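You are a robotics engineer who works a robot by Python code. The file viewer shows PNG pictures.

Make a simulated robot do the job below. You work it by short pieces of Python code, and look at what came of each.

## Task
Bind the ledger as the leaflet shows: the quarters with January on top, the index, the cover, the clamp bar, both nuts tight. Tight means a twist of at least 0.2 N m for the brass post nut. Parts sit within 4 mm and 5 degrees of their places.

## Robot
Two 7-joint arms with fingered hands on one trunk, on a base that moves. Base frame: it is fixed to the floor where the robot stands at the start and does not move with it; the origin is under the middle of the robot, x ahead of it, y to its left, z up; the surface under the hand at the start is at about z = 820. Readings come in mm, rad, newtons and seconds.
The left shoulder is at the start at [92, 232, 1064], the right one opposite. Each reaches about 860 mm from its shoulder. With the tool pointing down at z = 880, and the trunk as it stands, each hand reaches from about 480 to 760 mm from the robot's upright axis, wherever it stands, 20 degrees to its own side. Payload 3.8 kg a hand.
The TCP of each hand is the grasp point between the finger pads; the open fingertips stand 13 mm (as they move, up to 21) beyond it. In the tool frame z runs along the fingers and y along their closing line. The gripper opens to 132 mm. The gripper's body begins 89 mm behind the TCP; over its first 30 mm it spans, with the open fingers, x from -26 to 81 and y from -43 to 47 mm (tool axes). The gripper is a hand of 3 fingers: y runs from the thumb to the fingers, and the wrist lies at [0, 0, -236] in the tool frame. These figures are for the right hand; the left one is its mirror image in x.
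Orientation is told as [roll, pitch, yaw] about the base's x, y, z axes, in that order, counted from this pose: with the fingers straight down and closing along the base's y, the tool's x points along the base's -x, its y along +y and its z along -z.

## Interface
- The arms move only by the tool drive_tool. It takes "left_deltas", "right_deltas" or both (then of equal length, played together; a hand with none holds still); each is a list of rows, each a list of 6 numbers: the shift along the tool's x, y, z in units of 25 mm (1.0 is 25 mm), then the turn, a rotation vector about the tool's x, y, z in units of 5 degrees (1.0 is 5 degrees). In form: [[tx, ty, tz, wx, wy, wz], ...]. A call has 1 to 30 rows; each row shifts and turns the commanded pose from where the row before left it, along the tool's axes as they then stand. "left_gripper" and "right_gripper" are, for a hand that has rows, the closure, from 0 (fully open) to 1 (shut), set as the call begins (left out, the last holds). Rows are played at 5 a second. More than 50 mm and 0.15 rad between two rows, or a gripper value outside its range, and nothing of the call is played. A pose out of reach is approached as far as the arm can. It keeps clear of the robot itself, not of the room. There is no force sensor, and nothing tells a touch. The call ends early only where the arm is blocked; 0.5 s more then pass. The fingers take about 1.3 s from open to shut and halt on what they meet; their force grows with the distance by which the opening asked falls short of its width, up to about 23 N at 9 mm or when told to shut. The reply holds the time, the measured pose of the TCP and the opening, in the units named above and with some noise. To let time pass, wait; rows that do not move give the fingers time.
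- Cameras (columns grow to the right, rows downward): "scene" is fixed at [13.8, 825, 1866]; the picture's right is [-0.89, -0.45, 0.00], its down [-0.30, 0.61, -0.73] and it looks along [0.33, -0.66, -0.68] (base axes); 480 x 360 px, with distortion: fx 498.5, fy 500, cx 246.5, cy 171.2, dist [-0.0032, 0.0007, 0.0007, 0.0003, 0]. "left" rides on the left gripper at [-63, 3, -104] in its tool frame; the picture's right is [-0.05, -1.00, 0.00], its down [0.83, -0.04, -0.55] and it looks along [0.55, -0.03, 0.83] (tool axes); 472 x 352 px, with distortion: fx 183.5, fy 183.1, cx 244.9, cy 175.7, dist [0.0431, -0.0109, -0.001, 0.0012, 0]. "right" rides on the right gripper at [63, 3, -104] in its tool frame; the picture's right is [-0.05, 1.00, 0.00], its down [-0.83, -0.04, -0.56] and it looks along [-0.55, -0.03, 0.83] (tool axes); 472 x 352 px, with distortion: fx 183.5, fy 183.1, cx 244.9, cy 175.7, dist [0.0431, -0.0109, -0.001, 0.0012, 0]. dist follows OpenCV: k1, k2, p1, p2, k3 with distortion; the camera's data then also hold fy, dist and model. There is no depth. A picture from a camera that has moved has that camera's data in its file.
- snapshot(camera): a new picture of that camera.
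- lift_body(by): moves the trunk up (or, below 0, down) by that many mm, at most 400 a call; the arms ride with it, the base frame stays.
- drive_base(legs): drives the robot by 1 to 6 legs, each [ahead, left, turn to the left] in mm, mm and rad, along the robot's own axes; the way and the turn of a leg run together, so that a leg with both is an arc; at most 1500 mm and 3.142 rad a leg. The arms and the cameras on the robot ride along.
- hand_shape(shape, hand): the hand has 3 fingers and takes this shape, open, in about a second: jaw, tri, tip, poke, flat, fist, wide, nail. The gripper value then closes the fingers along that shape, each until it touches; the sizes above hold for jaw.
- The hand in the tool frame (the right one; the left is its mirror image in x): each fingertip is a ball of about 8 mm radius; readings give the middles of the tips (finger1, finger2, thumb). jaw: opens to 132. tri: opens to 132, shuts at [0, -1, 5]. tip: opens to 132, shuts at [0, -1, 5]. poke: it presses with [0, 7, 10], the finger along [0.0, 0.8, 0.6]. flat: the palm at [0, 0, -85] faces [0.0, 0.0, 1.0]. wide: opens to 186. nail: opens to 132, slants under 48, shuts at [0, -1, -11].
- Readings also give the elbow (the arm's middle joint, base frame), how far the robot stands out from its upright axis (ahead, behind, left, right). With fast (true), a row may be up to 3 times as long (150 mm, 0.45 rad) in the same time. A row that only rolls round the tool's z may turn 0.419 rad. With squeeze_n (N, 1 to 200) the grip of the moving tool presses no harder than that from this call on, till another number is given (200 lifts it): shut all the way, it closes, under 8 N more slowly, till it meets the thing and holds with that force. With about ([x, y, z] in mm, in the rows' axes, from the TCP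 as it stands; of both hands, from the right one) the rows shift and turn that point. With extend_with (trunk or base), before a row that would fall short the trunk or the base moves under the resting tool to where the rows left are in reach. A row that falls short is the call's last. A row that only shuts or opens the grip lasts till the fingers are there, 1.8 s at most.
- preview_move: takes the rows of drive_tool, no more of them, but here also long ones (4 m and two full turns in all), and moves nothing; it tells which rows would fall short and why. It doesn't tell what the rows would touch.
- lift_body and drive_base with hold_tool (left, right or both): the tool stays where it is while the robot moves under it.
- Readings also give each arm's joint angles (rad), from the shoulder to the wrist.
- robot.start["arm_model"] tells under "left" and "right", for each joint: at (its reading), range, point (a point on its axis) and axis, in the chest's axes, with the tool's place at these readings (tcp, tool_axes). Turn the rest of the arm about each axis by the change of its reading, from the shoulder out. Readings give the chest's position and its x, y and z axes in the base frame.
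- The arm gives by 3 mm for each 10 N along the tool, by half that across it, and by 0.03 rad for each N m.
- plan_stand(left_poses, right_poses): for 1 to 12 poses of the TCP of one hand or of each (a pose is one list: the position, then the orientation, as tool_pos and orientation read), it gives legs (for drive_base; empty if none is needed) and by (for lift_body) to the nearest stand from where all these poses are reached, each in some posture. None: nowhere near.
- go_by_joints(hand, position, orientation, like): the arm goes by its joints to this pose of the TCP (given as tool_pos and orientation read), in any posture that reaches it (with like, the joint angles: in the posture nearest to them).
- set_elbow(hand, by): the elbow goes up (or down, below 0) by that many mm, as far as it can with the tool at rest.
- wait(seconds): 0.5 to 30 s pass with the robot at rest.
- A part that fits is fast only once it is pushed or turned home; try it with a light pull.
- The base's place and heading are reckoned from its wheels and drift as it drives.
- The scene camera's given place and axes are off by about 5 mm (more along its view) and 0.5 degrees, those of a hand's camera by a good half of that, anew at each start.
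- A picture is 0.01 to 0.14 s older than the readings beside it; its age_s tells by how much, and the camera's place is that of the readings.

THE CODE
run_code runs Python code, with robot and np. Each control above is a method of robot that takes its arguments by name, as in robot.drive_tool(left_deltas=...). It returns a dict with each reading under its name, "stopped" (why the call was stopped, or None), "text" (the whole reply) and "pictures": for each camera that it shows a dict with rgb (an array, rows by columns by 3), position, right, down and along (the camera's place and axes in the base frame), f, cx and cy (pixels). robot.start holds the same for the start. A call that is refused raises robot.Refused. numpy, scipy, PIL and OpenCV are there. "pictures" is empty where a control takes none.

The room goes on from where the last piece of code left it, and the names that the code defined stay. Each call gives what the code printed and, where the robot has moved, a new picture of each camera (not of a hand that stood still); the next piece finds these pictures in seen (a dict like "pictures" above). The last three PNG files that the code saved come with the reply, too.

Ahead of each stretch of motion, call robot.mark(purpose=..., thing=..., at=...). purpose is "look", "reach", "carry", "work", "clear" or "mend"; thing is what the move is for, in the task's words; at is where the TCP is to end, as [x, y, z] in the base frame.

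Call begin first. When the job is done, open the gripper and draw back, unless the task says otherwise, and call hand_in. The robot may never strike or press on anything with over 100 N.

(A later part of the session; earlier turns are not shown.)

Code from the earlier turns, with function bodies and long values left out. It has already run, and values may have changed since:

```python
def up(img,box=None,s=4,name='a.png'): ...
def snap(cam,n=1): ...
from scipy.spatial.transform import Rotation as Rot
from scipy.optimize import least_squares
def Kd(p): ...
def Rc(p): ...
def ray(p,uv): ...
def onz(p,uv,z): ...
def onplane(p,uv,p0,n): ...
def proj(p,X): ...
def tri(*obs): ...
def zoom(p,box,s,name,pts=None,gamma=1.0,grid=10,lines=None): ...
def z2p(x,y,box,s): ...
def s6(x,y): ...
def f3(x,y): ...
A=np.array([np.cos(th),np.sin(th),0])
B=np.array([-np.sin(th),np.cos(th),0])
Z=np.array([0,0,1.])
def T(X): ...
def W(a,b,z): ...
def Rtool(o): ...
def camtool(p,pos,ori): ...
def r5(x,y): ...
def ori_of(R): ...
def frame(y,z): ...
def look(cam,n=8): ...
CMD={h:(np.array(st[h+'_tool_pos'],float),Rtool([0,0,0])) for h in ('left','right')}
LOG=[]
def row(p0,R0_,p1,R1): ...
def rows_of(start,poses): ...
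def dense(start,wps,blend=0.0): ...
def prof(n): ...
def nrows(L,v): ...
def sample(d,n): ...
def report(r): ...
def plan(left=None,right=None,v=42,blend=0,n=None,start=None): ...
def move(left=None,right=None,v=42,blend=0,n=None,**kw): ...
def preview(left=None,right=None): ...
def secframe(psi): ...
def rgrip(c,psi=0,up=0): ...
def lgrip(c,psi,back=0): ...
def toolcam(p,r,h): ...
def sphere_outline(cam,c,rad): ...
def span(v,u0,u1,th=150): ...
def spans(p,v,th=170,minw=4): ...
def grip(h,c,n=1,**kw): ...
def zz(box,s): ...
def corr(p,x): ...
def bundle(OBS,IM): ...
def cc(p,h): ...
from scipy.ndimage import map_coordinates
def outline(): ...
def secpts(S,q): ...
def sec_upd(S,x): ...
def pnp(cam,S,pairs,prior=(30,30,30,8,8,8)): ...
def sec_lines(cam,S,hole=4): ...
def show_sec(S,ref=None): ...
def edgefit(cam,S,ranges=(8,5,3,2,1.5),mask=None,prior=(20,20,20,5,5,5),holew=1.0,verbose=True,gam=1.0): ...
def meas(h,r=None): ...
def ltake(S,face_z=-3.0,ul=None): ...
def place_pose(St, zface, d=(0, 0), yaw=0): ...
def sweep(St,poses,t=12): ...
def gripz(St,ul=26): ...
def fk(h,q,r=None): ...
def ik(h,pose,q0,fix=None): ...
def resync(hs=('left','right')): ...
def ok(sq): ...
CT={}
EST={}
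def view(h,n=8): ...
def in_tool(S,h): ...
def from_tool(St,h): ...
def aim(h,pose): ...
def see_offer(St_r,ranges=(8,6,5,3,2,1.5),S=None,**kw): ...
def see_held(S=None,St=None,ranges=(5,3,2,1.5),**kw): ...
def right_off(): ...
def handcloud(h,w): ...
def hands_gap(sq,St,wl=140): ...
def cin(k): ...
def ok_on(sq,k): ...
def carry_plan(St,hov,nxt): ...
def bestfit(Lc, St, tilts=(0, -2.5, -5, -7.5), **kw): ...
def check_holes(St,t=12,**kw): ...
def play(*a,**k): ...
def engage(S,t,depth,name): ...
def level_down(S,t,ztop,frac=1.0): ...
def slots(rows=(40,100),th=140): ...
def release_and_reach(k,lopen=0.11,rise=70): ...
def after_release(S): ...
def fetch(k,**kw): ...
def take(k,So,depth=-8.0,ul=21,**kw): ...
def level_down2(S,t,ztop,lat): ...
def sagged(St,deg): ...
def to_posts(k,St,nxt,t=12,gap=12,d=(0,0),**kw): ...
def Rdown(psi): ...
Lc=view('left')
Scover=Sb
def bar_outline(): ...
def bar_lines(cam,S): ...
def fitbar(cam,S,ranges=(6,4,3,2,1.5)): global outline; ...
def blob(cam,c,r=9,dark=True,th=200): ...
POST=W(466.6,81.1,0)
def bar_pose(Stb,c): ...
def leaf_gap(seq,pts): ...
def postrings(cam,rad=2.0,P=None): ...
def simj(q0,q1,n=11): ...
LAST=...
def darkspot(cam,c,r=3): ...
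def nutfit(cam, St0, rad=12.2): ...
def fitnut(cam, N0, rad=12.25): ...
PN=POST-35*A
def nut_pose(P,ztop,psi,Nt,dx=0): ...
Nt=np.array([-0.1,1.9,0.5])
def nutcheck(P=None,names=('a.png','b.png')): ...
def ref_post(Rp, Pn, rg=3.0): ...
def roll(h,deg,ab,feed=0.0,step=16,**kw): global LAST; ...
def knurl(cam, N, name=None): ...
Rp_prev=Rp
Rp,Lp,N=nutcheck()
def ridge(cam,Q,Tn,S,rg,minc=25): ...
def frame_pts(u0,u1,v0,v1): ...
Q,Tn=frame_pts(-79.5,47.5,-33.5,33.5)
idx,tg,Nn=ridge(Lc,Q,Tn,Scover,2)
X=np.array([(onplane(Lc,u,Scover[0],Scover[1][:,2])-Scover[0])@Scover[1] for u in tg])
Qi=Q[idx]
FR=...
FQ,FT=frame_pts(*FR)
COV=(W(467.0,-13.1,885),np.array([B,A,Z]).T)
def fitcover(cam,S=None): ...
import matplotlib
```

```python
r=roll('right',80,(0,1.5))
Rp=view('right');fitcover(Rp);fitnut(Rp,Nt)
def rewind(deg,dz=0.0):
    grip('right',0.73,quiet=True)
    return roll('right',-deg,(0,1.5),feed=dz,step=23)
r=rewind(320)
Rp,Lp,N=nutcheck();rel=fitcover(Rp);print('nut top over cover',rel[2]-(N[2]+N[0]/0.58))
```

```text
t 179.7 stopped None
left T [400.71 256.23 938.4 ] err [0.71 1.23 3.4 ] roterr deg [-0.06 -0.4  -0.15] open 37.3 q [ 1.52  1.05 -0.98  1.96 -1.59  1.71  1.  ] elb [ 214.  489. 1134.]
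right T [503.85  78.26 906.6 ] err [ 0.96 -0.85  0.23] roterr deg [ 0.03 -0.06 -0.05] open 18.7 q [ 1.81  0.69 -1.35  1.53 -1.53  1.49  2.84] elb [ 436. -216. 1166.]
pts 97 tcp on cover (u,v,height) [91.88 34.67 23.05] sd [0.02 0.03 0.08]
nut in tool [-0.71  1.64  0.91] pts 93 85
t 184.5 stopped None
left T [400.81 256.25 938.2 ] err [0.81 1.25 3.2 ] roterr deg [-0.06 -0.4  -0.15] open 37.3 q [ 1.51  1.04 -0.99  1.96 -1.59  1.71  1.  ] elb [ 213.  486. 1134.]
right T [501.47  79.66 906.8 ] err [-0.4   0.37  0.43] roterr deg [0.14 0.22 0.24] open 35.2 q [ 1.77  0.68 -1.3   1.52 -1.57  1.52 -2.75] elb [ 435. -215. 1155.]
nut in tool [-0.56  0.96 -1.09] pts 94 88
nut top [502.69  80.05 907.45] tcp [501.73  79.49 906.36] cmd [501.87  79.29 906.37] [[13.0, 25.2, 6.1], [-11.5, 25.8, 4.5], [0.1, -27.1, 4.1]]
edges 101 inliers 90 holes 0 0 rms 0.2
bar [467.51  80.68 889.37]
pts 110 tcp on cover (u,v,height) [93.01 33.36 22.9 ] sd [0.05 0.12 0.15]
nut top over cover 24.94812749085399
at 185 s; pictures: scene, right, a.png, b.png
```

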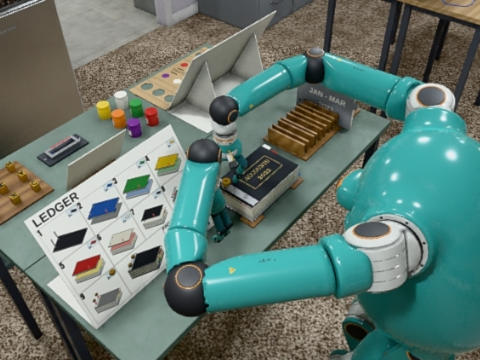

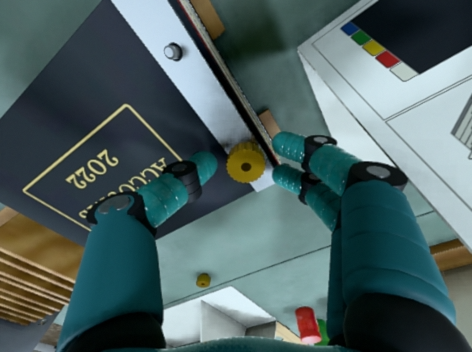

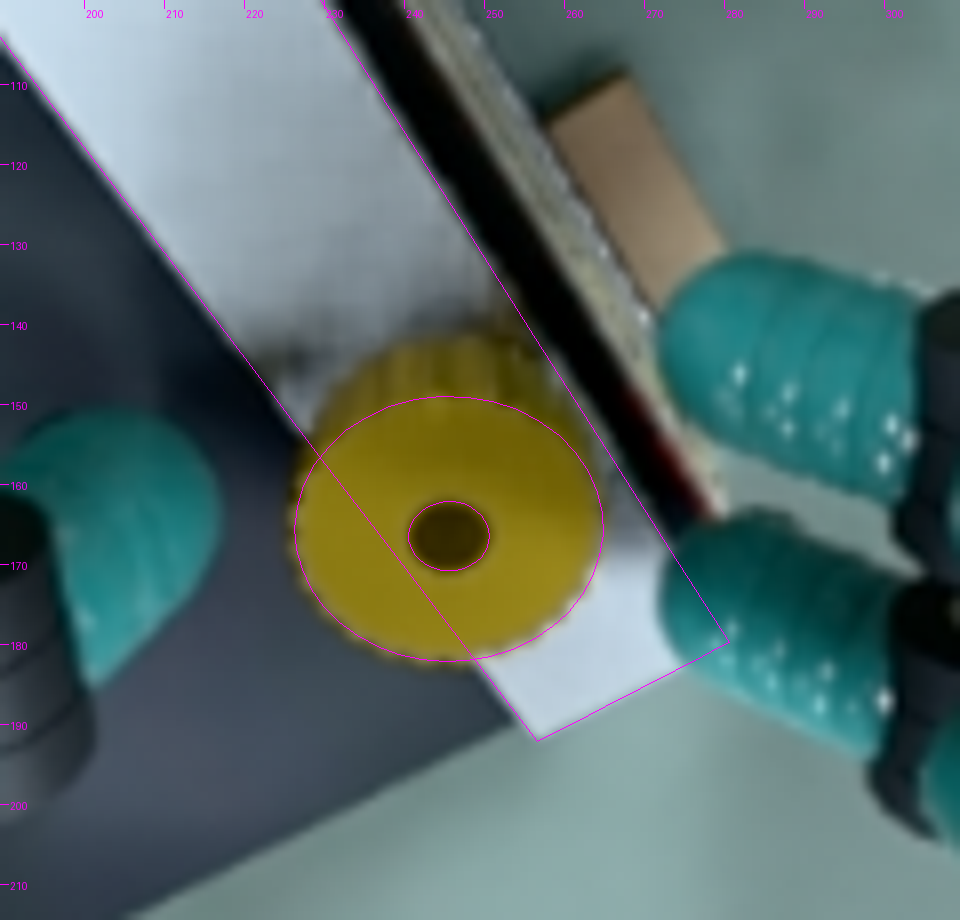

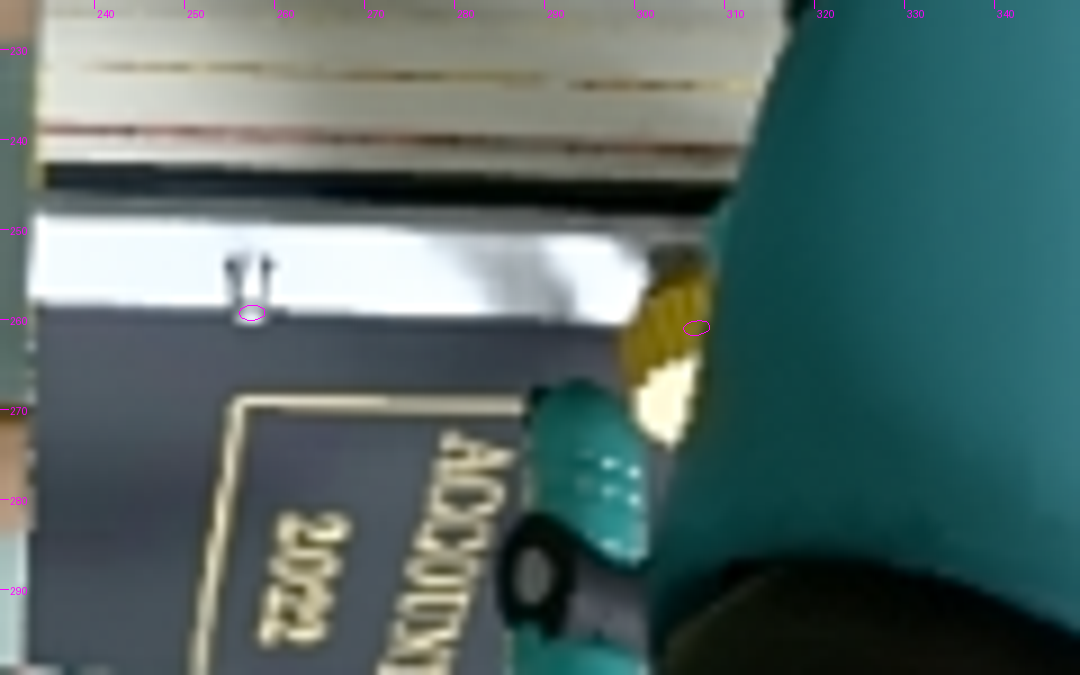

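```python
import inspect
Rp,Lp,N=nutcheck()
rel=fitcover(Rp)
print('nut top over cover',rel[2]-N[2])
Sp=look('scene');
from PIL import Image
Image.fromarray(np.clip(Rp['f64'],0,255).astype('uint8')).resize((944,704),Image.LANCZOS).save('c.png')
```

```text
nut in tool [-0.59  0.96 -1.05] pts 95 91
nut top [502.72  80.03 907.41] tcp [501.73  79.49 906.36] cmd [501.87  79.29 906.37] [[13.0, 25.2, 6.1], [-11.5, 25.8, 4.5], [0.1, -27.1, 4.1]]
edges 102 inliers 90 holes 0 0 rms 0.19
bar [467.49  80.68 889.32]
pts 110 tcp on cover (u,v,height) [93.01 33.36 22.9 ] sd [0.05 0.12 0.15]
nut top over cover 23.948384028521012
at 185 s; pictures: a.png, b.png, c.png
```

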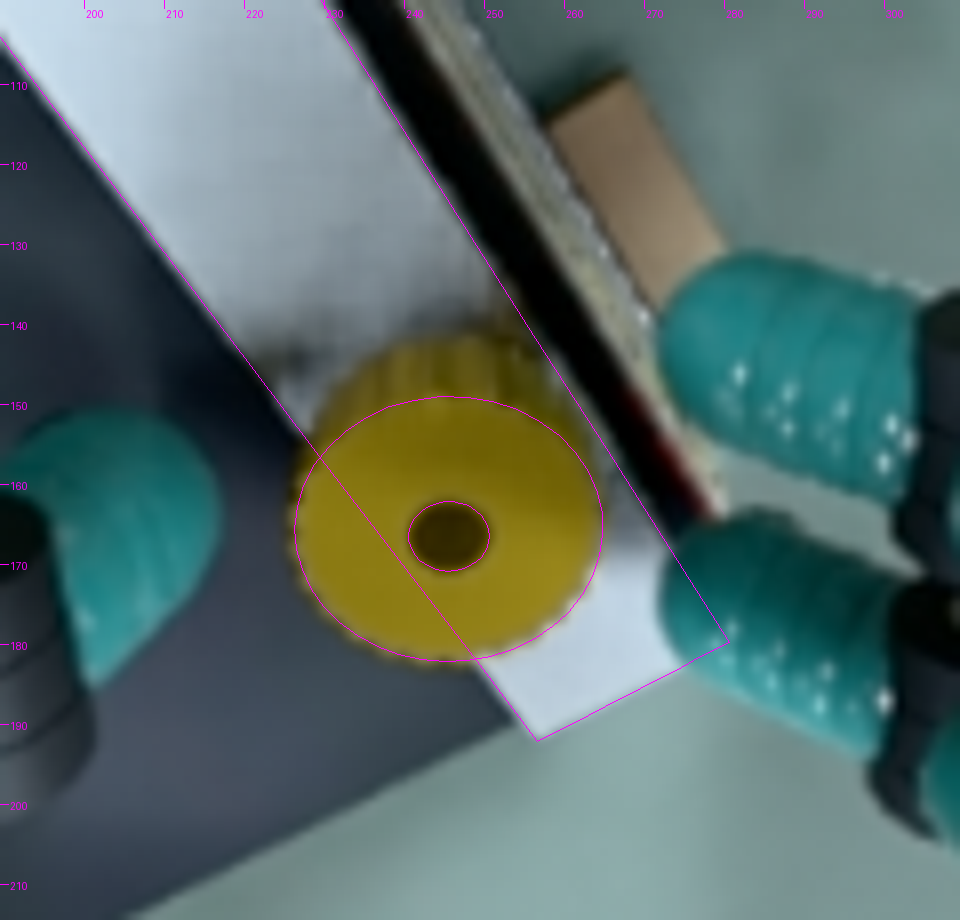

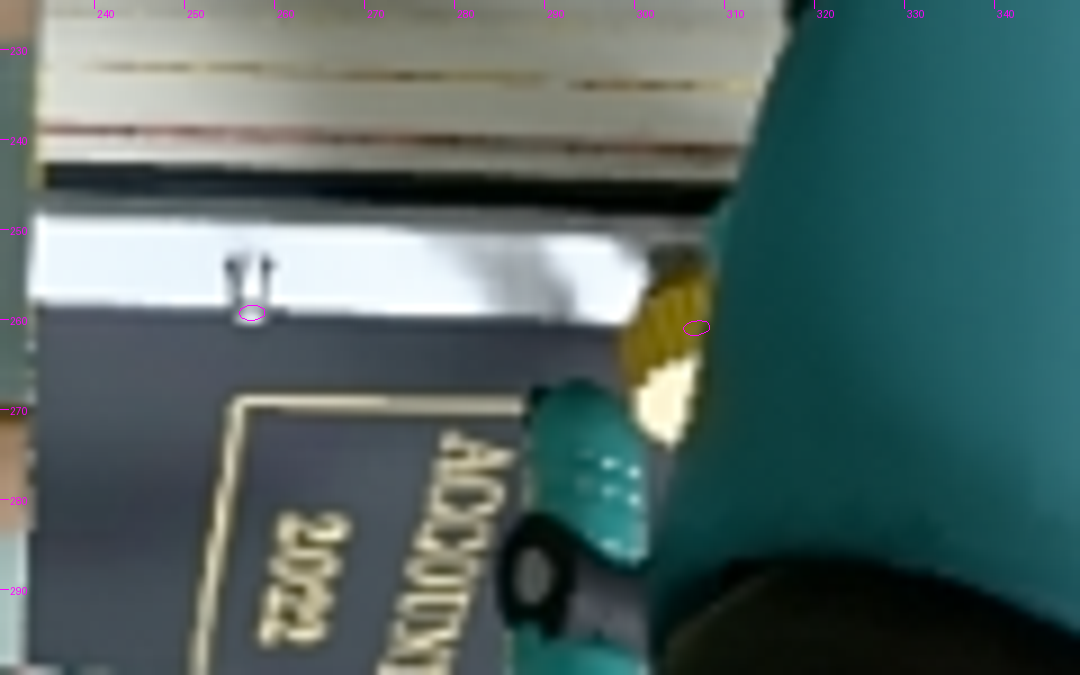

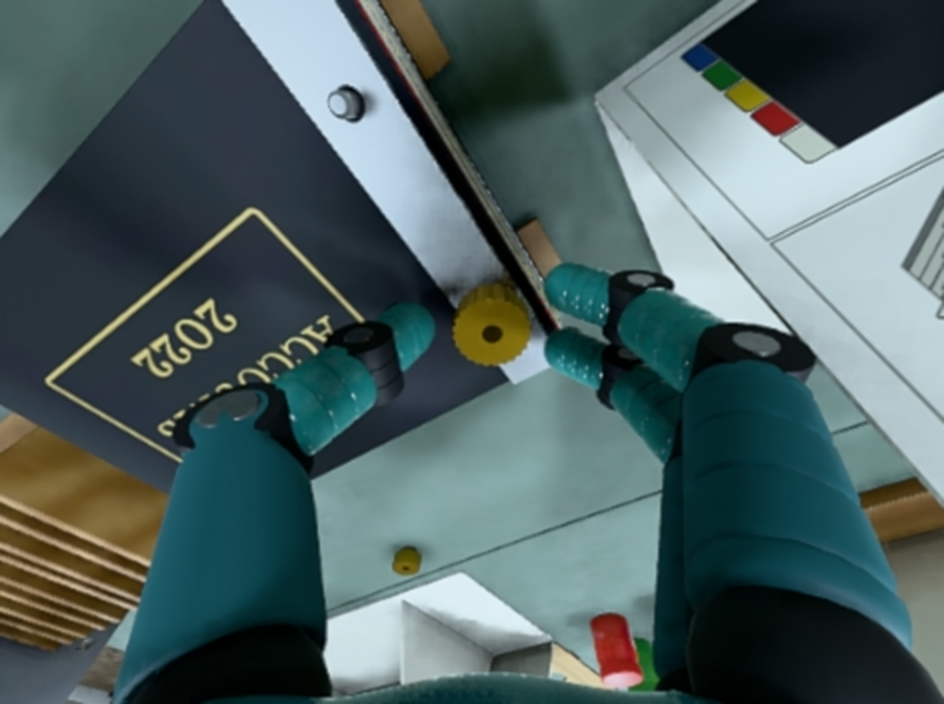

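```python
robot.mark(purpose="work",thing="first brass nut: screw it down on the far post",at=[round(float(x),1) for x in CMD['right'][0]-Z*1.0])
r=grip('right',1.0)
Rp=view('right');N=fitnut(Rp,Nt);rel=fitcover(Rp);print('nut top over cover',rel[2]-N[2], LAST['right_opening'])
r=roll('right',160,(0,1.5),feed=0.7)
Rp=view('right');N=fitnut(Rp,Nt);rel=fitcover(Rp)
print('tcp',T(EST['right'][0]),'cmd',T(CMD['right'][0]))
if rel is not None: print('nut top over cover',rel[2]-N[2])
zoom(Rp,(190,100,310,215),8,'a.png',lines=nutfit(Rp,N)[:2],gamma=0.8)
Lp=view('left');zoom(Lp,(230,225,350,300),9,'b.png',gamma=0.8,lines=postrings(Lp))
```

```text
t 185.8 stopped None
left T [400.73 256.13 938.1 ] err [0.73 1.13 3.1 ] roterr deg [-0.06 -0.4  -0.15] open 37.3 q [ 1.51  1.04 -0.99  1.96 -1.59  1.71  1.  ] elb [ 219.  490. 1133.]
right T [501.09  78.65 906.5 ] err [-0.79 -0.64  0.13] roterr deg [ 0.23  0.04 -0.05] open 14.6 q [ 1.77  0.68 -1.31  1.52 -1.57  1.52 -2.74] elb [ 435. -215. 1155.]
nut in tool [-0.62  1.21 -2.31] pts 95 91
pts 114 tcp on cover (u,v,height) [93.03 33.01 22.18] sd [0.05 0.12 0.15]
nut top over cover 24.48454729089444 14.6
t 188.7 stopped None
left T [402.24 256.27 938.  ] err [2.24 1.27 3.  ] roterr deg [-0.06 -0.4  -0.15] open 37.3 q [ 1.51  1.04 -0.99  1.96 -1.59  1.71  1.  ] elb [ 219.  490. 1133.]
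right T [503.37  82.56 905.4 ] err [ 0.48  0.49 -0.28] roterr deg [-0.24  0.09 -0.09] open 14.8 q [ 1.78  0.67 -1.32  1.51 -1.56  1.52  0.05] elb [ 436. -209. 1158.]
nut in tool [-1.39  1.32 -2.54] pts 92 84
pts 73 tcp on cover (u,v,height) [95.71 35.46 20.21] sd [1.15 4.87 0.14]
tcp [502.14  82.38 905.  ] cmd [502.89  82.07 905.68]
nut top over cover 22.746210230911508
at 189 s; pictures: scene, right, a.png, b.png
```

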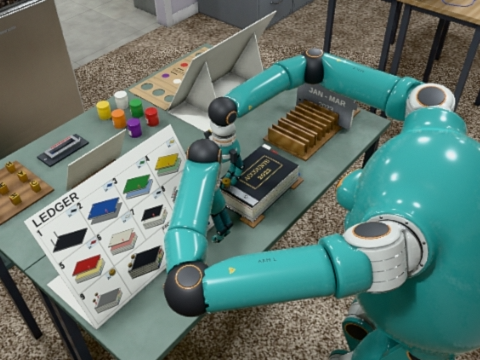

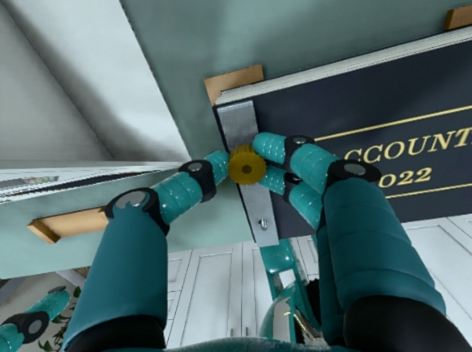

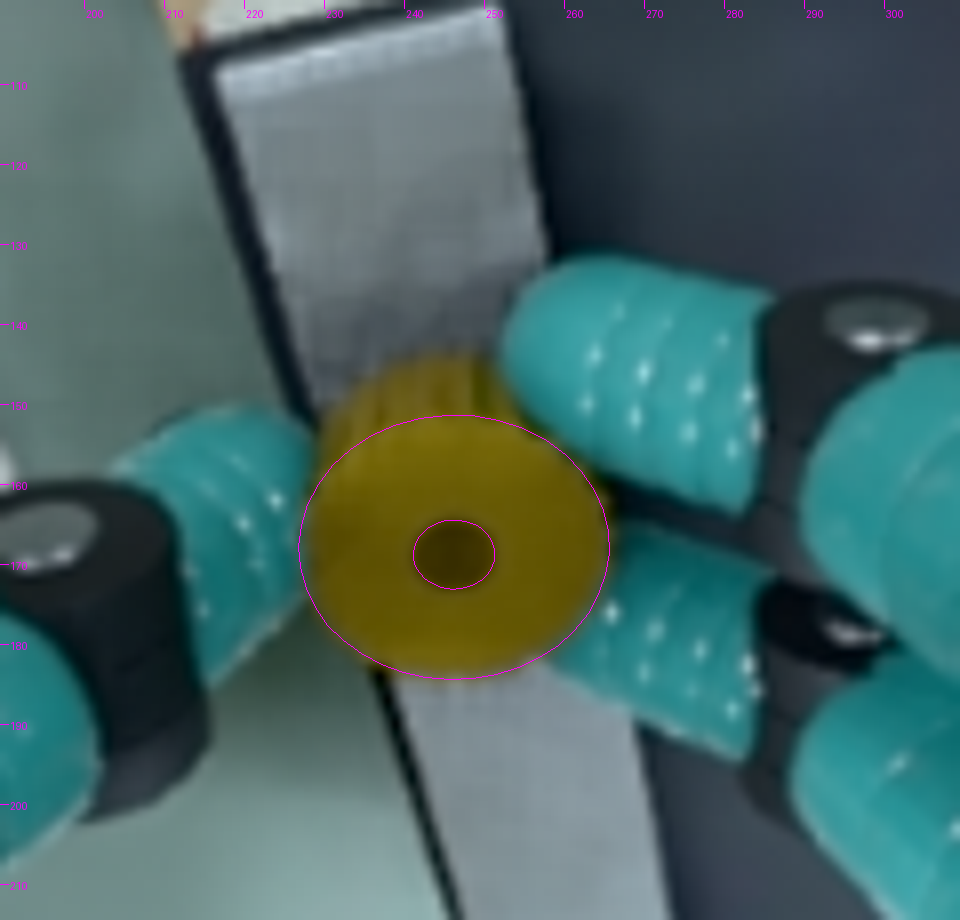

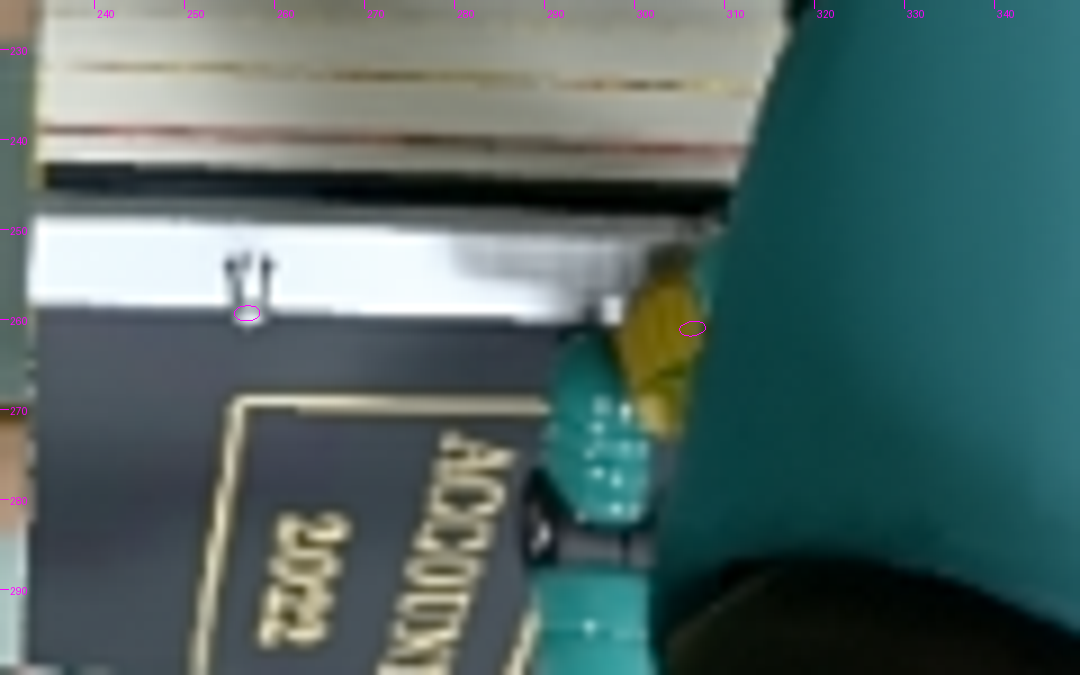

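```python
LH=[('480',Lp)]
r=roll('right',160,(0,1.5),feed=0.7)
Rp=view('right');N=fitnut(Rp,Nt);rel=fitcover(Rp)
print('tcp',T(EST['right'][0]),'cmd',T(CMD['right'][0]))
if rel is not None: print('nut top over cover',rel[2]-N[2])
zoom(Rp,(190,100,310,215),8,'a.png',lines=nutfit(Rp,N)[:2],gamma=0.8)
Lp=view('left',16);LH.append(('640',Lp));zoom(Lp,(230,225,350,300),9,'b.png',gamma=0.8,lines=postrings(Lp))
print(LAST['right_fingertips'])
```

```text
t 191.5 stopped None
left T [400.14 255.58 939.6 ] err [0.14 0.58 4.6 ] roterr deg [-0.06 -0.4  -0.15] open 37.3 q [ 1.52  1.05 -0.98  1.96 -1.59  1.71  1.  ] elb [ 214.  491. 1133.]
right T [501.83  79.44 903.7 ] err [-1.06  0.32 -1.27] roterr deg [-0.06  0.16  0.06] open 14.8 q [ 1.8   0.69 -1.35  1.53 -1.54  1.49  2.84] elb [ 436. -211. 1163.]
nut in tool [-1.89  1.7  -2.11] pts 94 82
pts 101 tcp on cover (u,v,height) [91.62 32.93 20.19] sd [0.02 0.03 0.07]
tcp [501.14  79.43 903.96] cmd [502.89  79.12 904.97]
nut top over cover 22.294382501925917
[[11.6, 13.2, 5.7], [-12.3, 15.0, 4.2], [-0.2, -16.0, 3.9]]
at 191 s; pictures: scene, right, a.png, b.png
```

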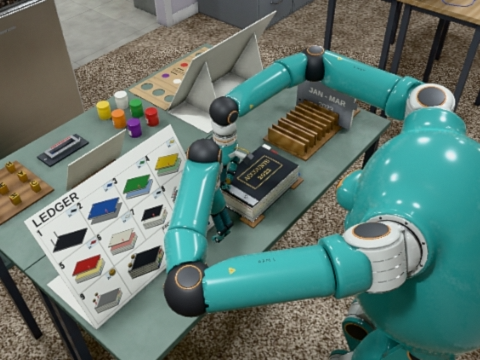

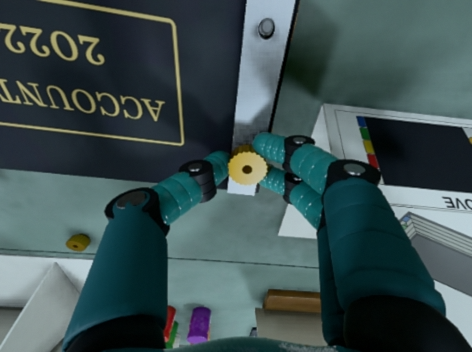

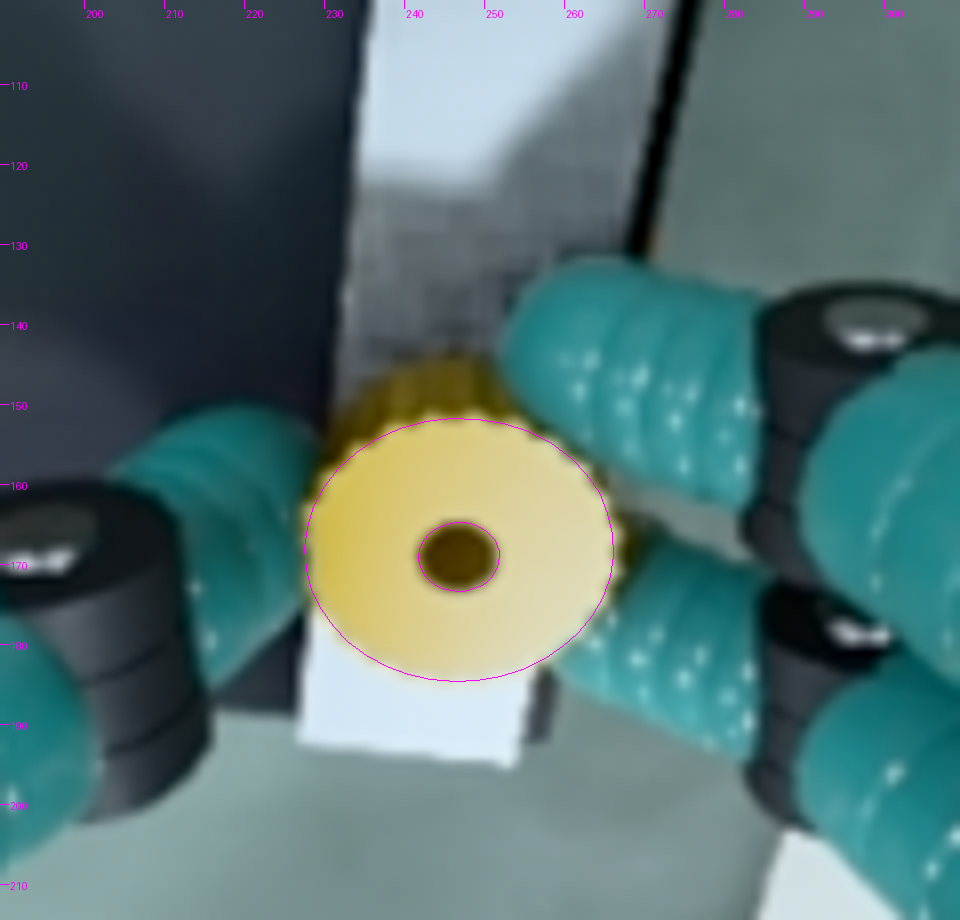

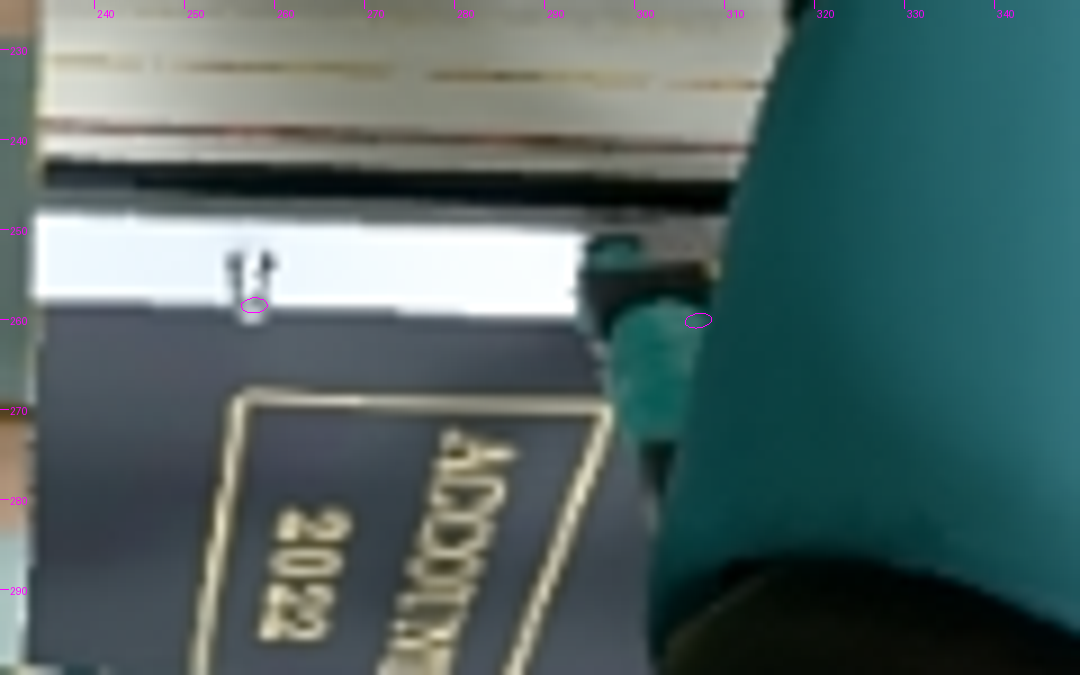

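```python
robot.mark(purpose="work",thing="first brass nut: screw it down on the far post",at=[round(float(x),1) for x in CMD['right'][0]])
r=rewind(320,dz=-1.5)
Rp=view('right');N=fitnut(Rp,Nt);rel=fitcover(Rp)
print('tcp',T(EST['right'][0]),'cmd',T(CMD['right'][0]))
if rel is not None: print('nut top over cover',rel[2]-N[2])
zoom(Rp,(190,100,310,215),8,'a.png',lines=nutfit(Rp,N)[:2],gamma=0.8)
Lp=view('left',16);LH.append(('640open',Lp));zoom(Lp,(230,225,350,300),9,'b.png',gamma=0.8,lines=postrings(Lp))
```

```text
time_s: 194.4
left_tool_pos: [447.0, 163.3, 938.6]
left_orientation: [-0.007, 0.003, 1.345]
left_opening: 37.3
left_shape: jaw
left_fingertips: [[-12.2, 26.7, 4.7], [12.3, 27.0, 5.1], [0.4, -28.3, 4.5]]
left_joint angles: [1.52, 1.049, -0.984, 1.96, -1.587, 1.709, 1.004]
left_elbow: [320.4, 431.5, 1128.2]
right_tool_pos: [506.4, -6.4, 913.0]
right_orientation: [-0.001, -0.058, 1.592]
right_opening: 36.1
right_shape: jaw
right_fingertips: [[11.8, 23.9, 5.3], [-12.1, 26.6, 4.7], [-0.5, -28.6, 4.9]]
right_joint angles: [1.789, 0.653, -1.297, 1.504, -1.541, 1.485, 1.211]
right_elbow: [377.4, -290.8, 1156.7]
right joints allow a turn about the tool's z of: [1.745, -4.189]
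trunk travel left (down, up): [-439.0, 42.0]
robot x, y, heading: [-1.7, 2.1, 0.003]
stands out: [573.0, 280.0, 498.0, 353.0]
chest position: [15.0, 2.6, 1142.9]
chest axes: [[0.9542, 0.0008, -0.2992], [-0.0015, 1.0, -0.0023], [0.2992, 0.0026, 0.9542]]
stopped in row 7 (right hand): the arm was blocked; the commanded pose is now the measured one
Traceback (most recent call last):
  File "code97", line 2, in <module>
    r=rewind(320,dz=-1.5)
  File "code92", line 6, in rewind
    return roll('right',-deg,(0,1.5),feed=dz,step=23)
  File "code89", line 10, in roll
    print(r['text']);resync([h]);raise RuntimeError('ended early')
                                 ^^^^^^^^^^^^^^^^^^^^^^^^^^^^^^^^^
RuntimeError: ended early
at 194 s; pictures: scene, right, left
```

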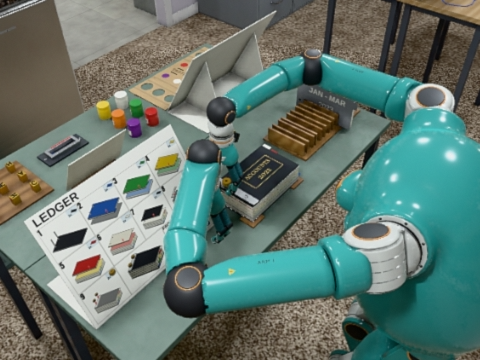

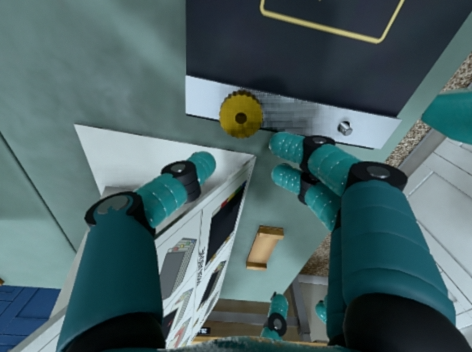

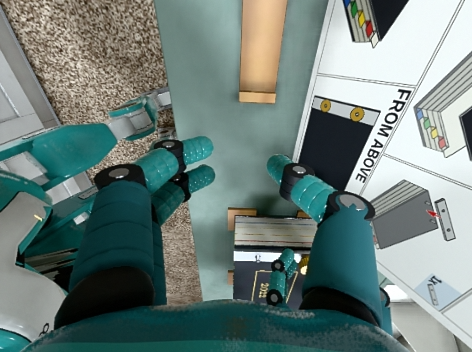

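```python
for r in LOG[-4:]:
    print({k:r[k] for k in r if k in ('time_s','right_tool_pos','right_orientation','right_opening','right_fingertips','right_joint angles','chest position','robot x, y, heading','left_tool_pos')})
Sn=look('scene')
print(Sn.keys())
d=np.abs(Sn['f64']-Sp['f64']).max(2)
im=np.hstack([np.clip(Sp['f64'],0,255),np.clip(Sn['f64'],0,255)]).astype('uint8')
Image.fromarray(im).resize((1920,720),Image.LANCZOS).save('a.png')
Image.fromarray(np.clip(d*4,0,255).astype('uint8')).resize((960,720),Image.LANCZOS).save('b.png')
Rp=view('right');print('tcp',T(EST['right'][0]))
rel=fitcover(Rp)
Sb=fitbar(Rp,(POST+Z*889,np.array([A,-B,Z]).T),(6,4,3,2,1.5));print('bar',T(Sb[0]),Sb[1])
zoom(Rp,(60,0,472,300),3,'c.png',lines=bar_lines(Rp,Sb)[:4]+postrings(Rp),gamma=0.8)
```

```text
{'time_s': 188.7, 'left_tool_pos': [449.3, 160.0, 938.0], 'right_tool_pos': [509.1, -31.9, 905.4], 'right_orientation': [0.001, 0.001, 2.739], 'right_opening': 14.8, 'right_fingertips': [[12.2, 14.6, 5.8], [-12.3, 15.0, 4.2], [0.6, -17.2, 4.1]], 'right_joint angles': [1.777, 0.67, -1.316, 1.511, -1.564, 1.522, 0.047], 'robot x, y, heading': [-1.6, 1.6, 0.001], 'chest position': [14.6, -0.8, 1144.0]}
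{'time_s': 191.5, 'left_tool_pos': [447.1, 159.8, 939.6], 'right_tool_pos': [506.9, -34.6, 903.7], 'right_orientation': [0.002, 0.0, -0.051], 'right_opening': 14.8, 'right_fingertips': [[11.6, 13.2, 5.7], [-12.3, 15.0, 4.2], [-0.2, -16.0, 3.9]], 'right_joint angles': [1.803, 0.689, -1.351, 1.529, -1.536, 1.492, 2.843], 'robot x, y, heading': [-1.6, 1.6, 0.001], 'chest position': [14.5, -0.3, 1143.1]}
{'time_s': 192.6, 'left_tool_pos': [447.3, 159.9, 939.1], 'right_tool_pos': [506.3, -33.7, 905.0], 'right_orientation': [0.003, 0.0, -0.052], 'right_opening': 35.6, 'right_fingertips': [[12.8, 25.6, 4.6], [-12.1, 24.7, 4.7], [-0.3, -26.2, 4.2]], 'right_joint angles': [1.803, 0.688, -1.351, 1.525, -1.536, 1.492, 2.841], 'robot x, y, heading': [-1.6, 1.6, 0.001], 'chest position': [14.7, -0.2, 1143.1]}
{'time_s': 194.4, 'left_tool_pos': [447.0, 163.3, 938.6], 'right_tool_pos': [506.4, -6.4, 913.0], 'right_orientation': [-0.001, -0.058, 1.592], 'right_opening': 36.1, 'right_fingertips': [[11.8, 23.9, 5.3], [-12.1, 26.6, 4.7], [-0.5, -28.6, 4.9]], 'right_joint angles': [1.789, 0.653, -1.297, 1.504, -1.541, 1.485, 1.211], 'robot x, y, heading': [-1.7, 2.1, 0.003], 'chest position': [15.0, 2.6, 1142.9]}
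dict_keys(['position', 'right', 'down', 'along', 'f', 'cx', 'cy', 'fy', 'dist', 'model', 'age_s', 'rgb', 'f64', 'pos_sd', 'rd'])
tcp [494.34 107.34 912.52]
pts 35 tcp on cover (u,v,height) [121.93  27.09  27.67] sd [2.53 0.21 4.31]
edges 121 inliers 108 holes 0 0 rms 0.19
bar [466.66  78.68 889.5 ] [[ 0.97 -0.22 -0.  ]
 [-0.22 -0.97 -0.01]
 [-0.   -0.01  1.  ]]
at 194 s; pictures: a.png, b.png, c.png
```

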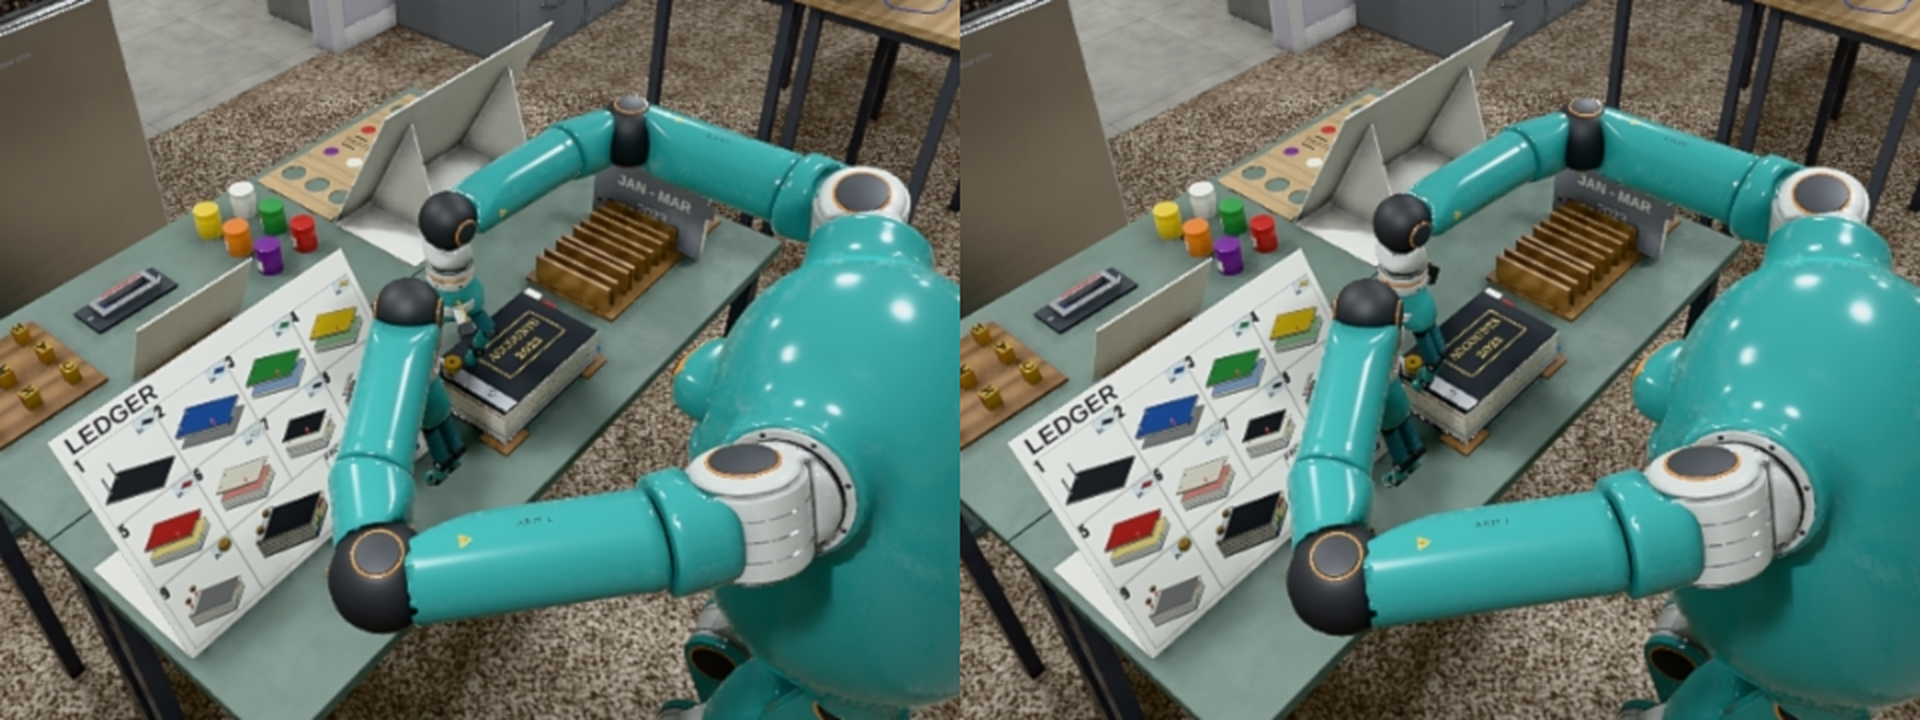

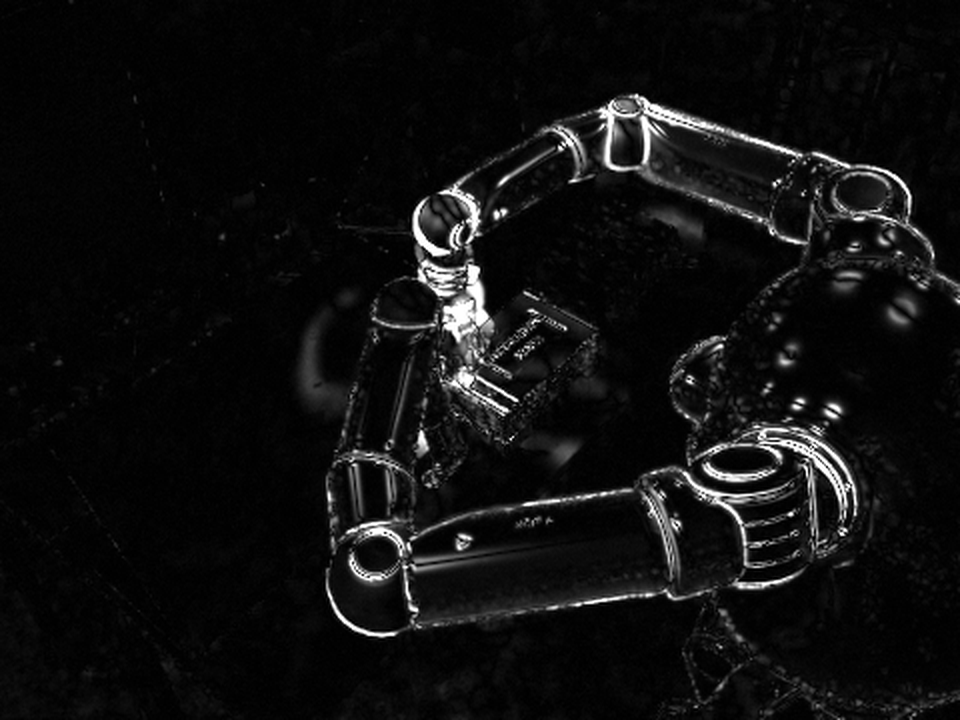

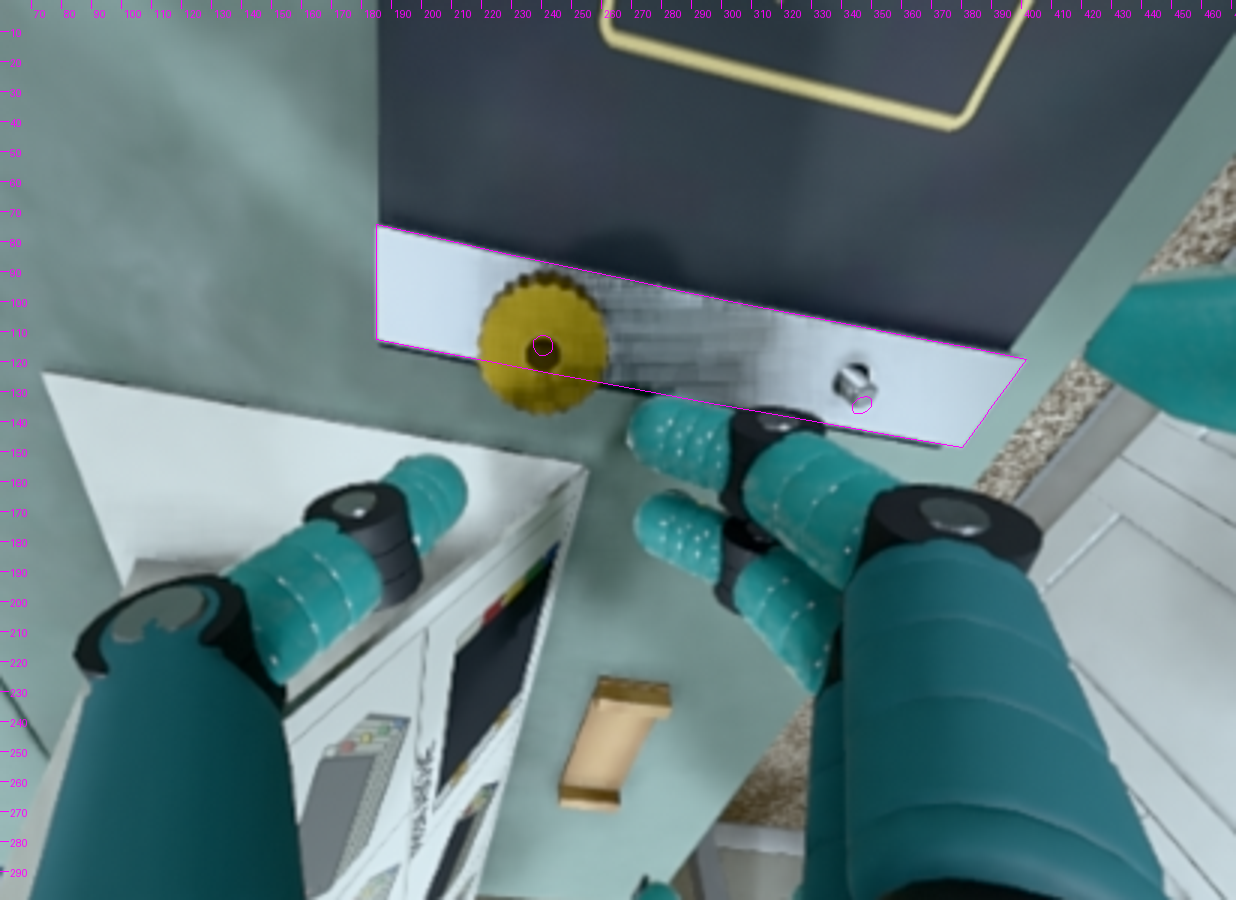

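```python
import cv2
def shift(a,b,box):
    x0,y0,x1,y1=box;g=lambda p:p['f64'].mean(2).astype('float32')
    ga,gb=g(a),g(b);yy,xx=np.mgrid[y0:y1,x0:x1];ta=ga[y0:y1,x0:x1]
    s=least_squares(lambda x:((map_coordinates(gb,[yy+x[1],xx+x[0]],order=3)*x[2]+x[3]-ta)/5).ravel(),[0,0,1,0],loss='cauchy',diff_step=None,x_scale=[1,1,.1,10]);return s.x[:2]
for nm,box in (('cover text',(250,155,285,185)),('near corner',(238,200,266,226)),('far right',(280,160,304,192)),('leaflet',(90,160,150,230)),('rack',(275,115,335,150)),('jars',(95,92,160,138))):
    print(nm,shift(Sp,Sn,box))
print(robot.snapshot(camera='scene')['text'])
p,R=EST['right'];N0=R.T@(W(502.6,80,906.5)-p);print('guess',N0)
N=fitnut(Rp,N0);N=fitnut(Rp,N);print('nut top',T(p+R@N))
print(ref_post(Rp,PN,5))
print('CMD',T(CMD['right'][0]),T(CMD['left'][0]))
zoom(Rp,(200,80,380,160),6,'a.png',lines=nutfit(Rp,N)[:2]+bar_lines(Rp,Sb),gamma=0.8)
Lp=view('left',16);zoom(Lp,(230,200,350,300),9,'b.png',gamma=0.8,lines=postrings(Lp))
```

```text
cover text [ 0.11 -0.1 ]
near corner [ 0.   -0.01]
far right [ 0. -0.]
leaflet [0. 0.]
rack [-0.  0.]
jars [-0. -0.]
taken
guess [28.83 -1.32  4.34]
nut in tool [28.39 -0.48  5.38] pts 93 84
nut in tool [28.37 -0.47  5.41] pts 93 83
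nut top [501.66  80.29 905.45]
(array([ 4.75, -4.85]), np.float64(43.964362422311616))
CMD [495.05 106.82 913.  ] [400. 255. 935.]
at 194 s; pictures: a.png, b.png
```

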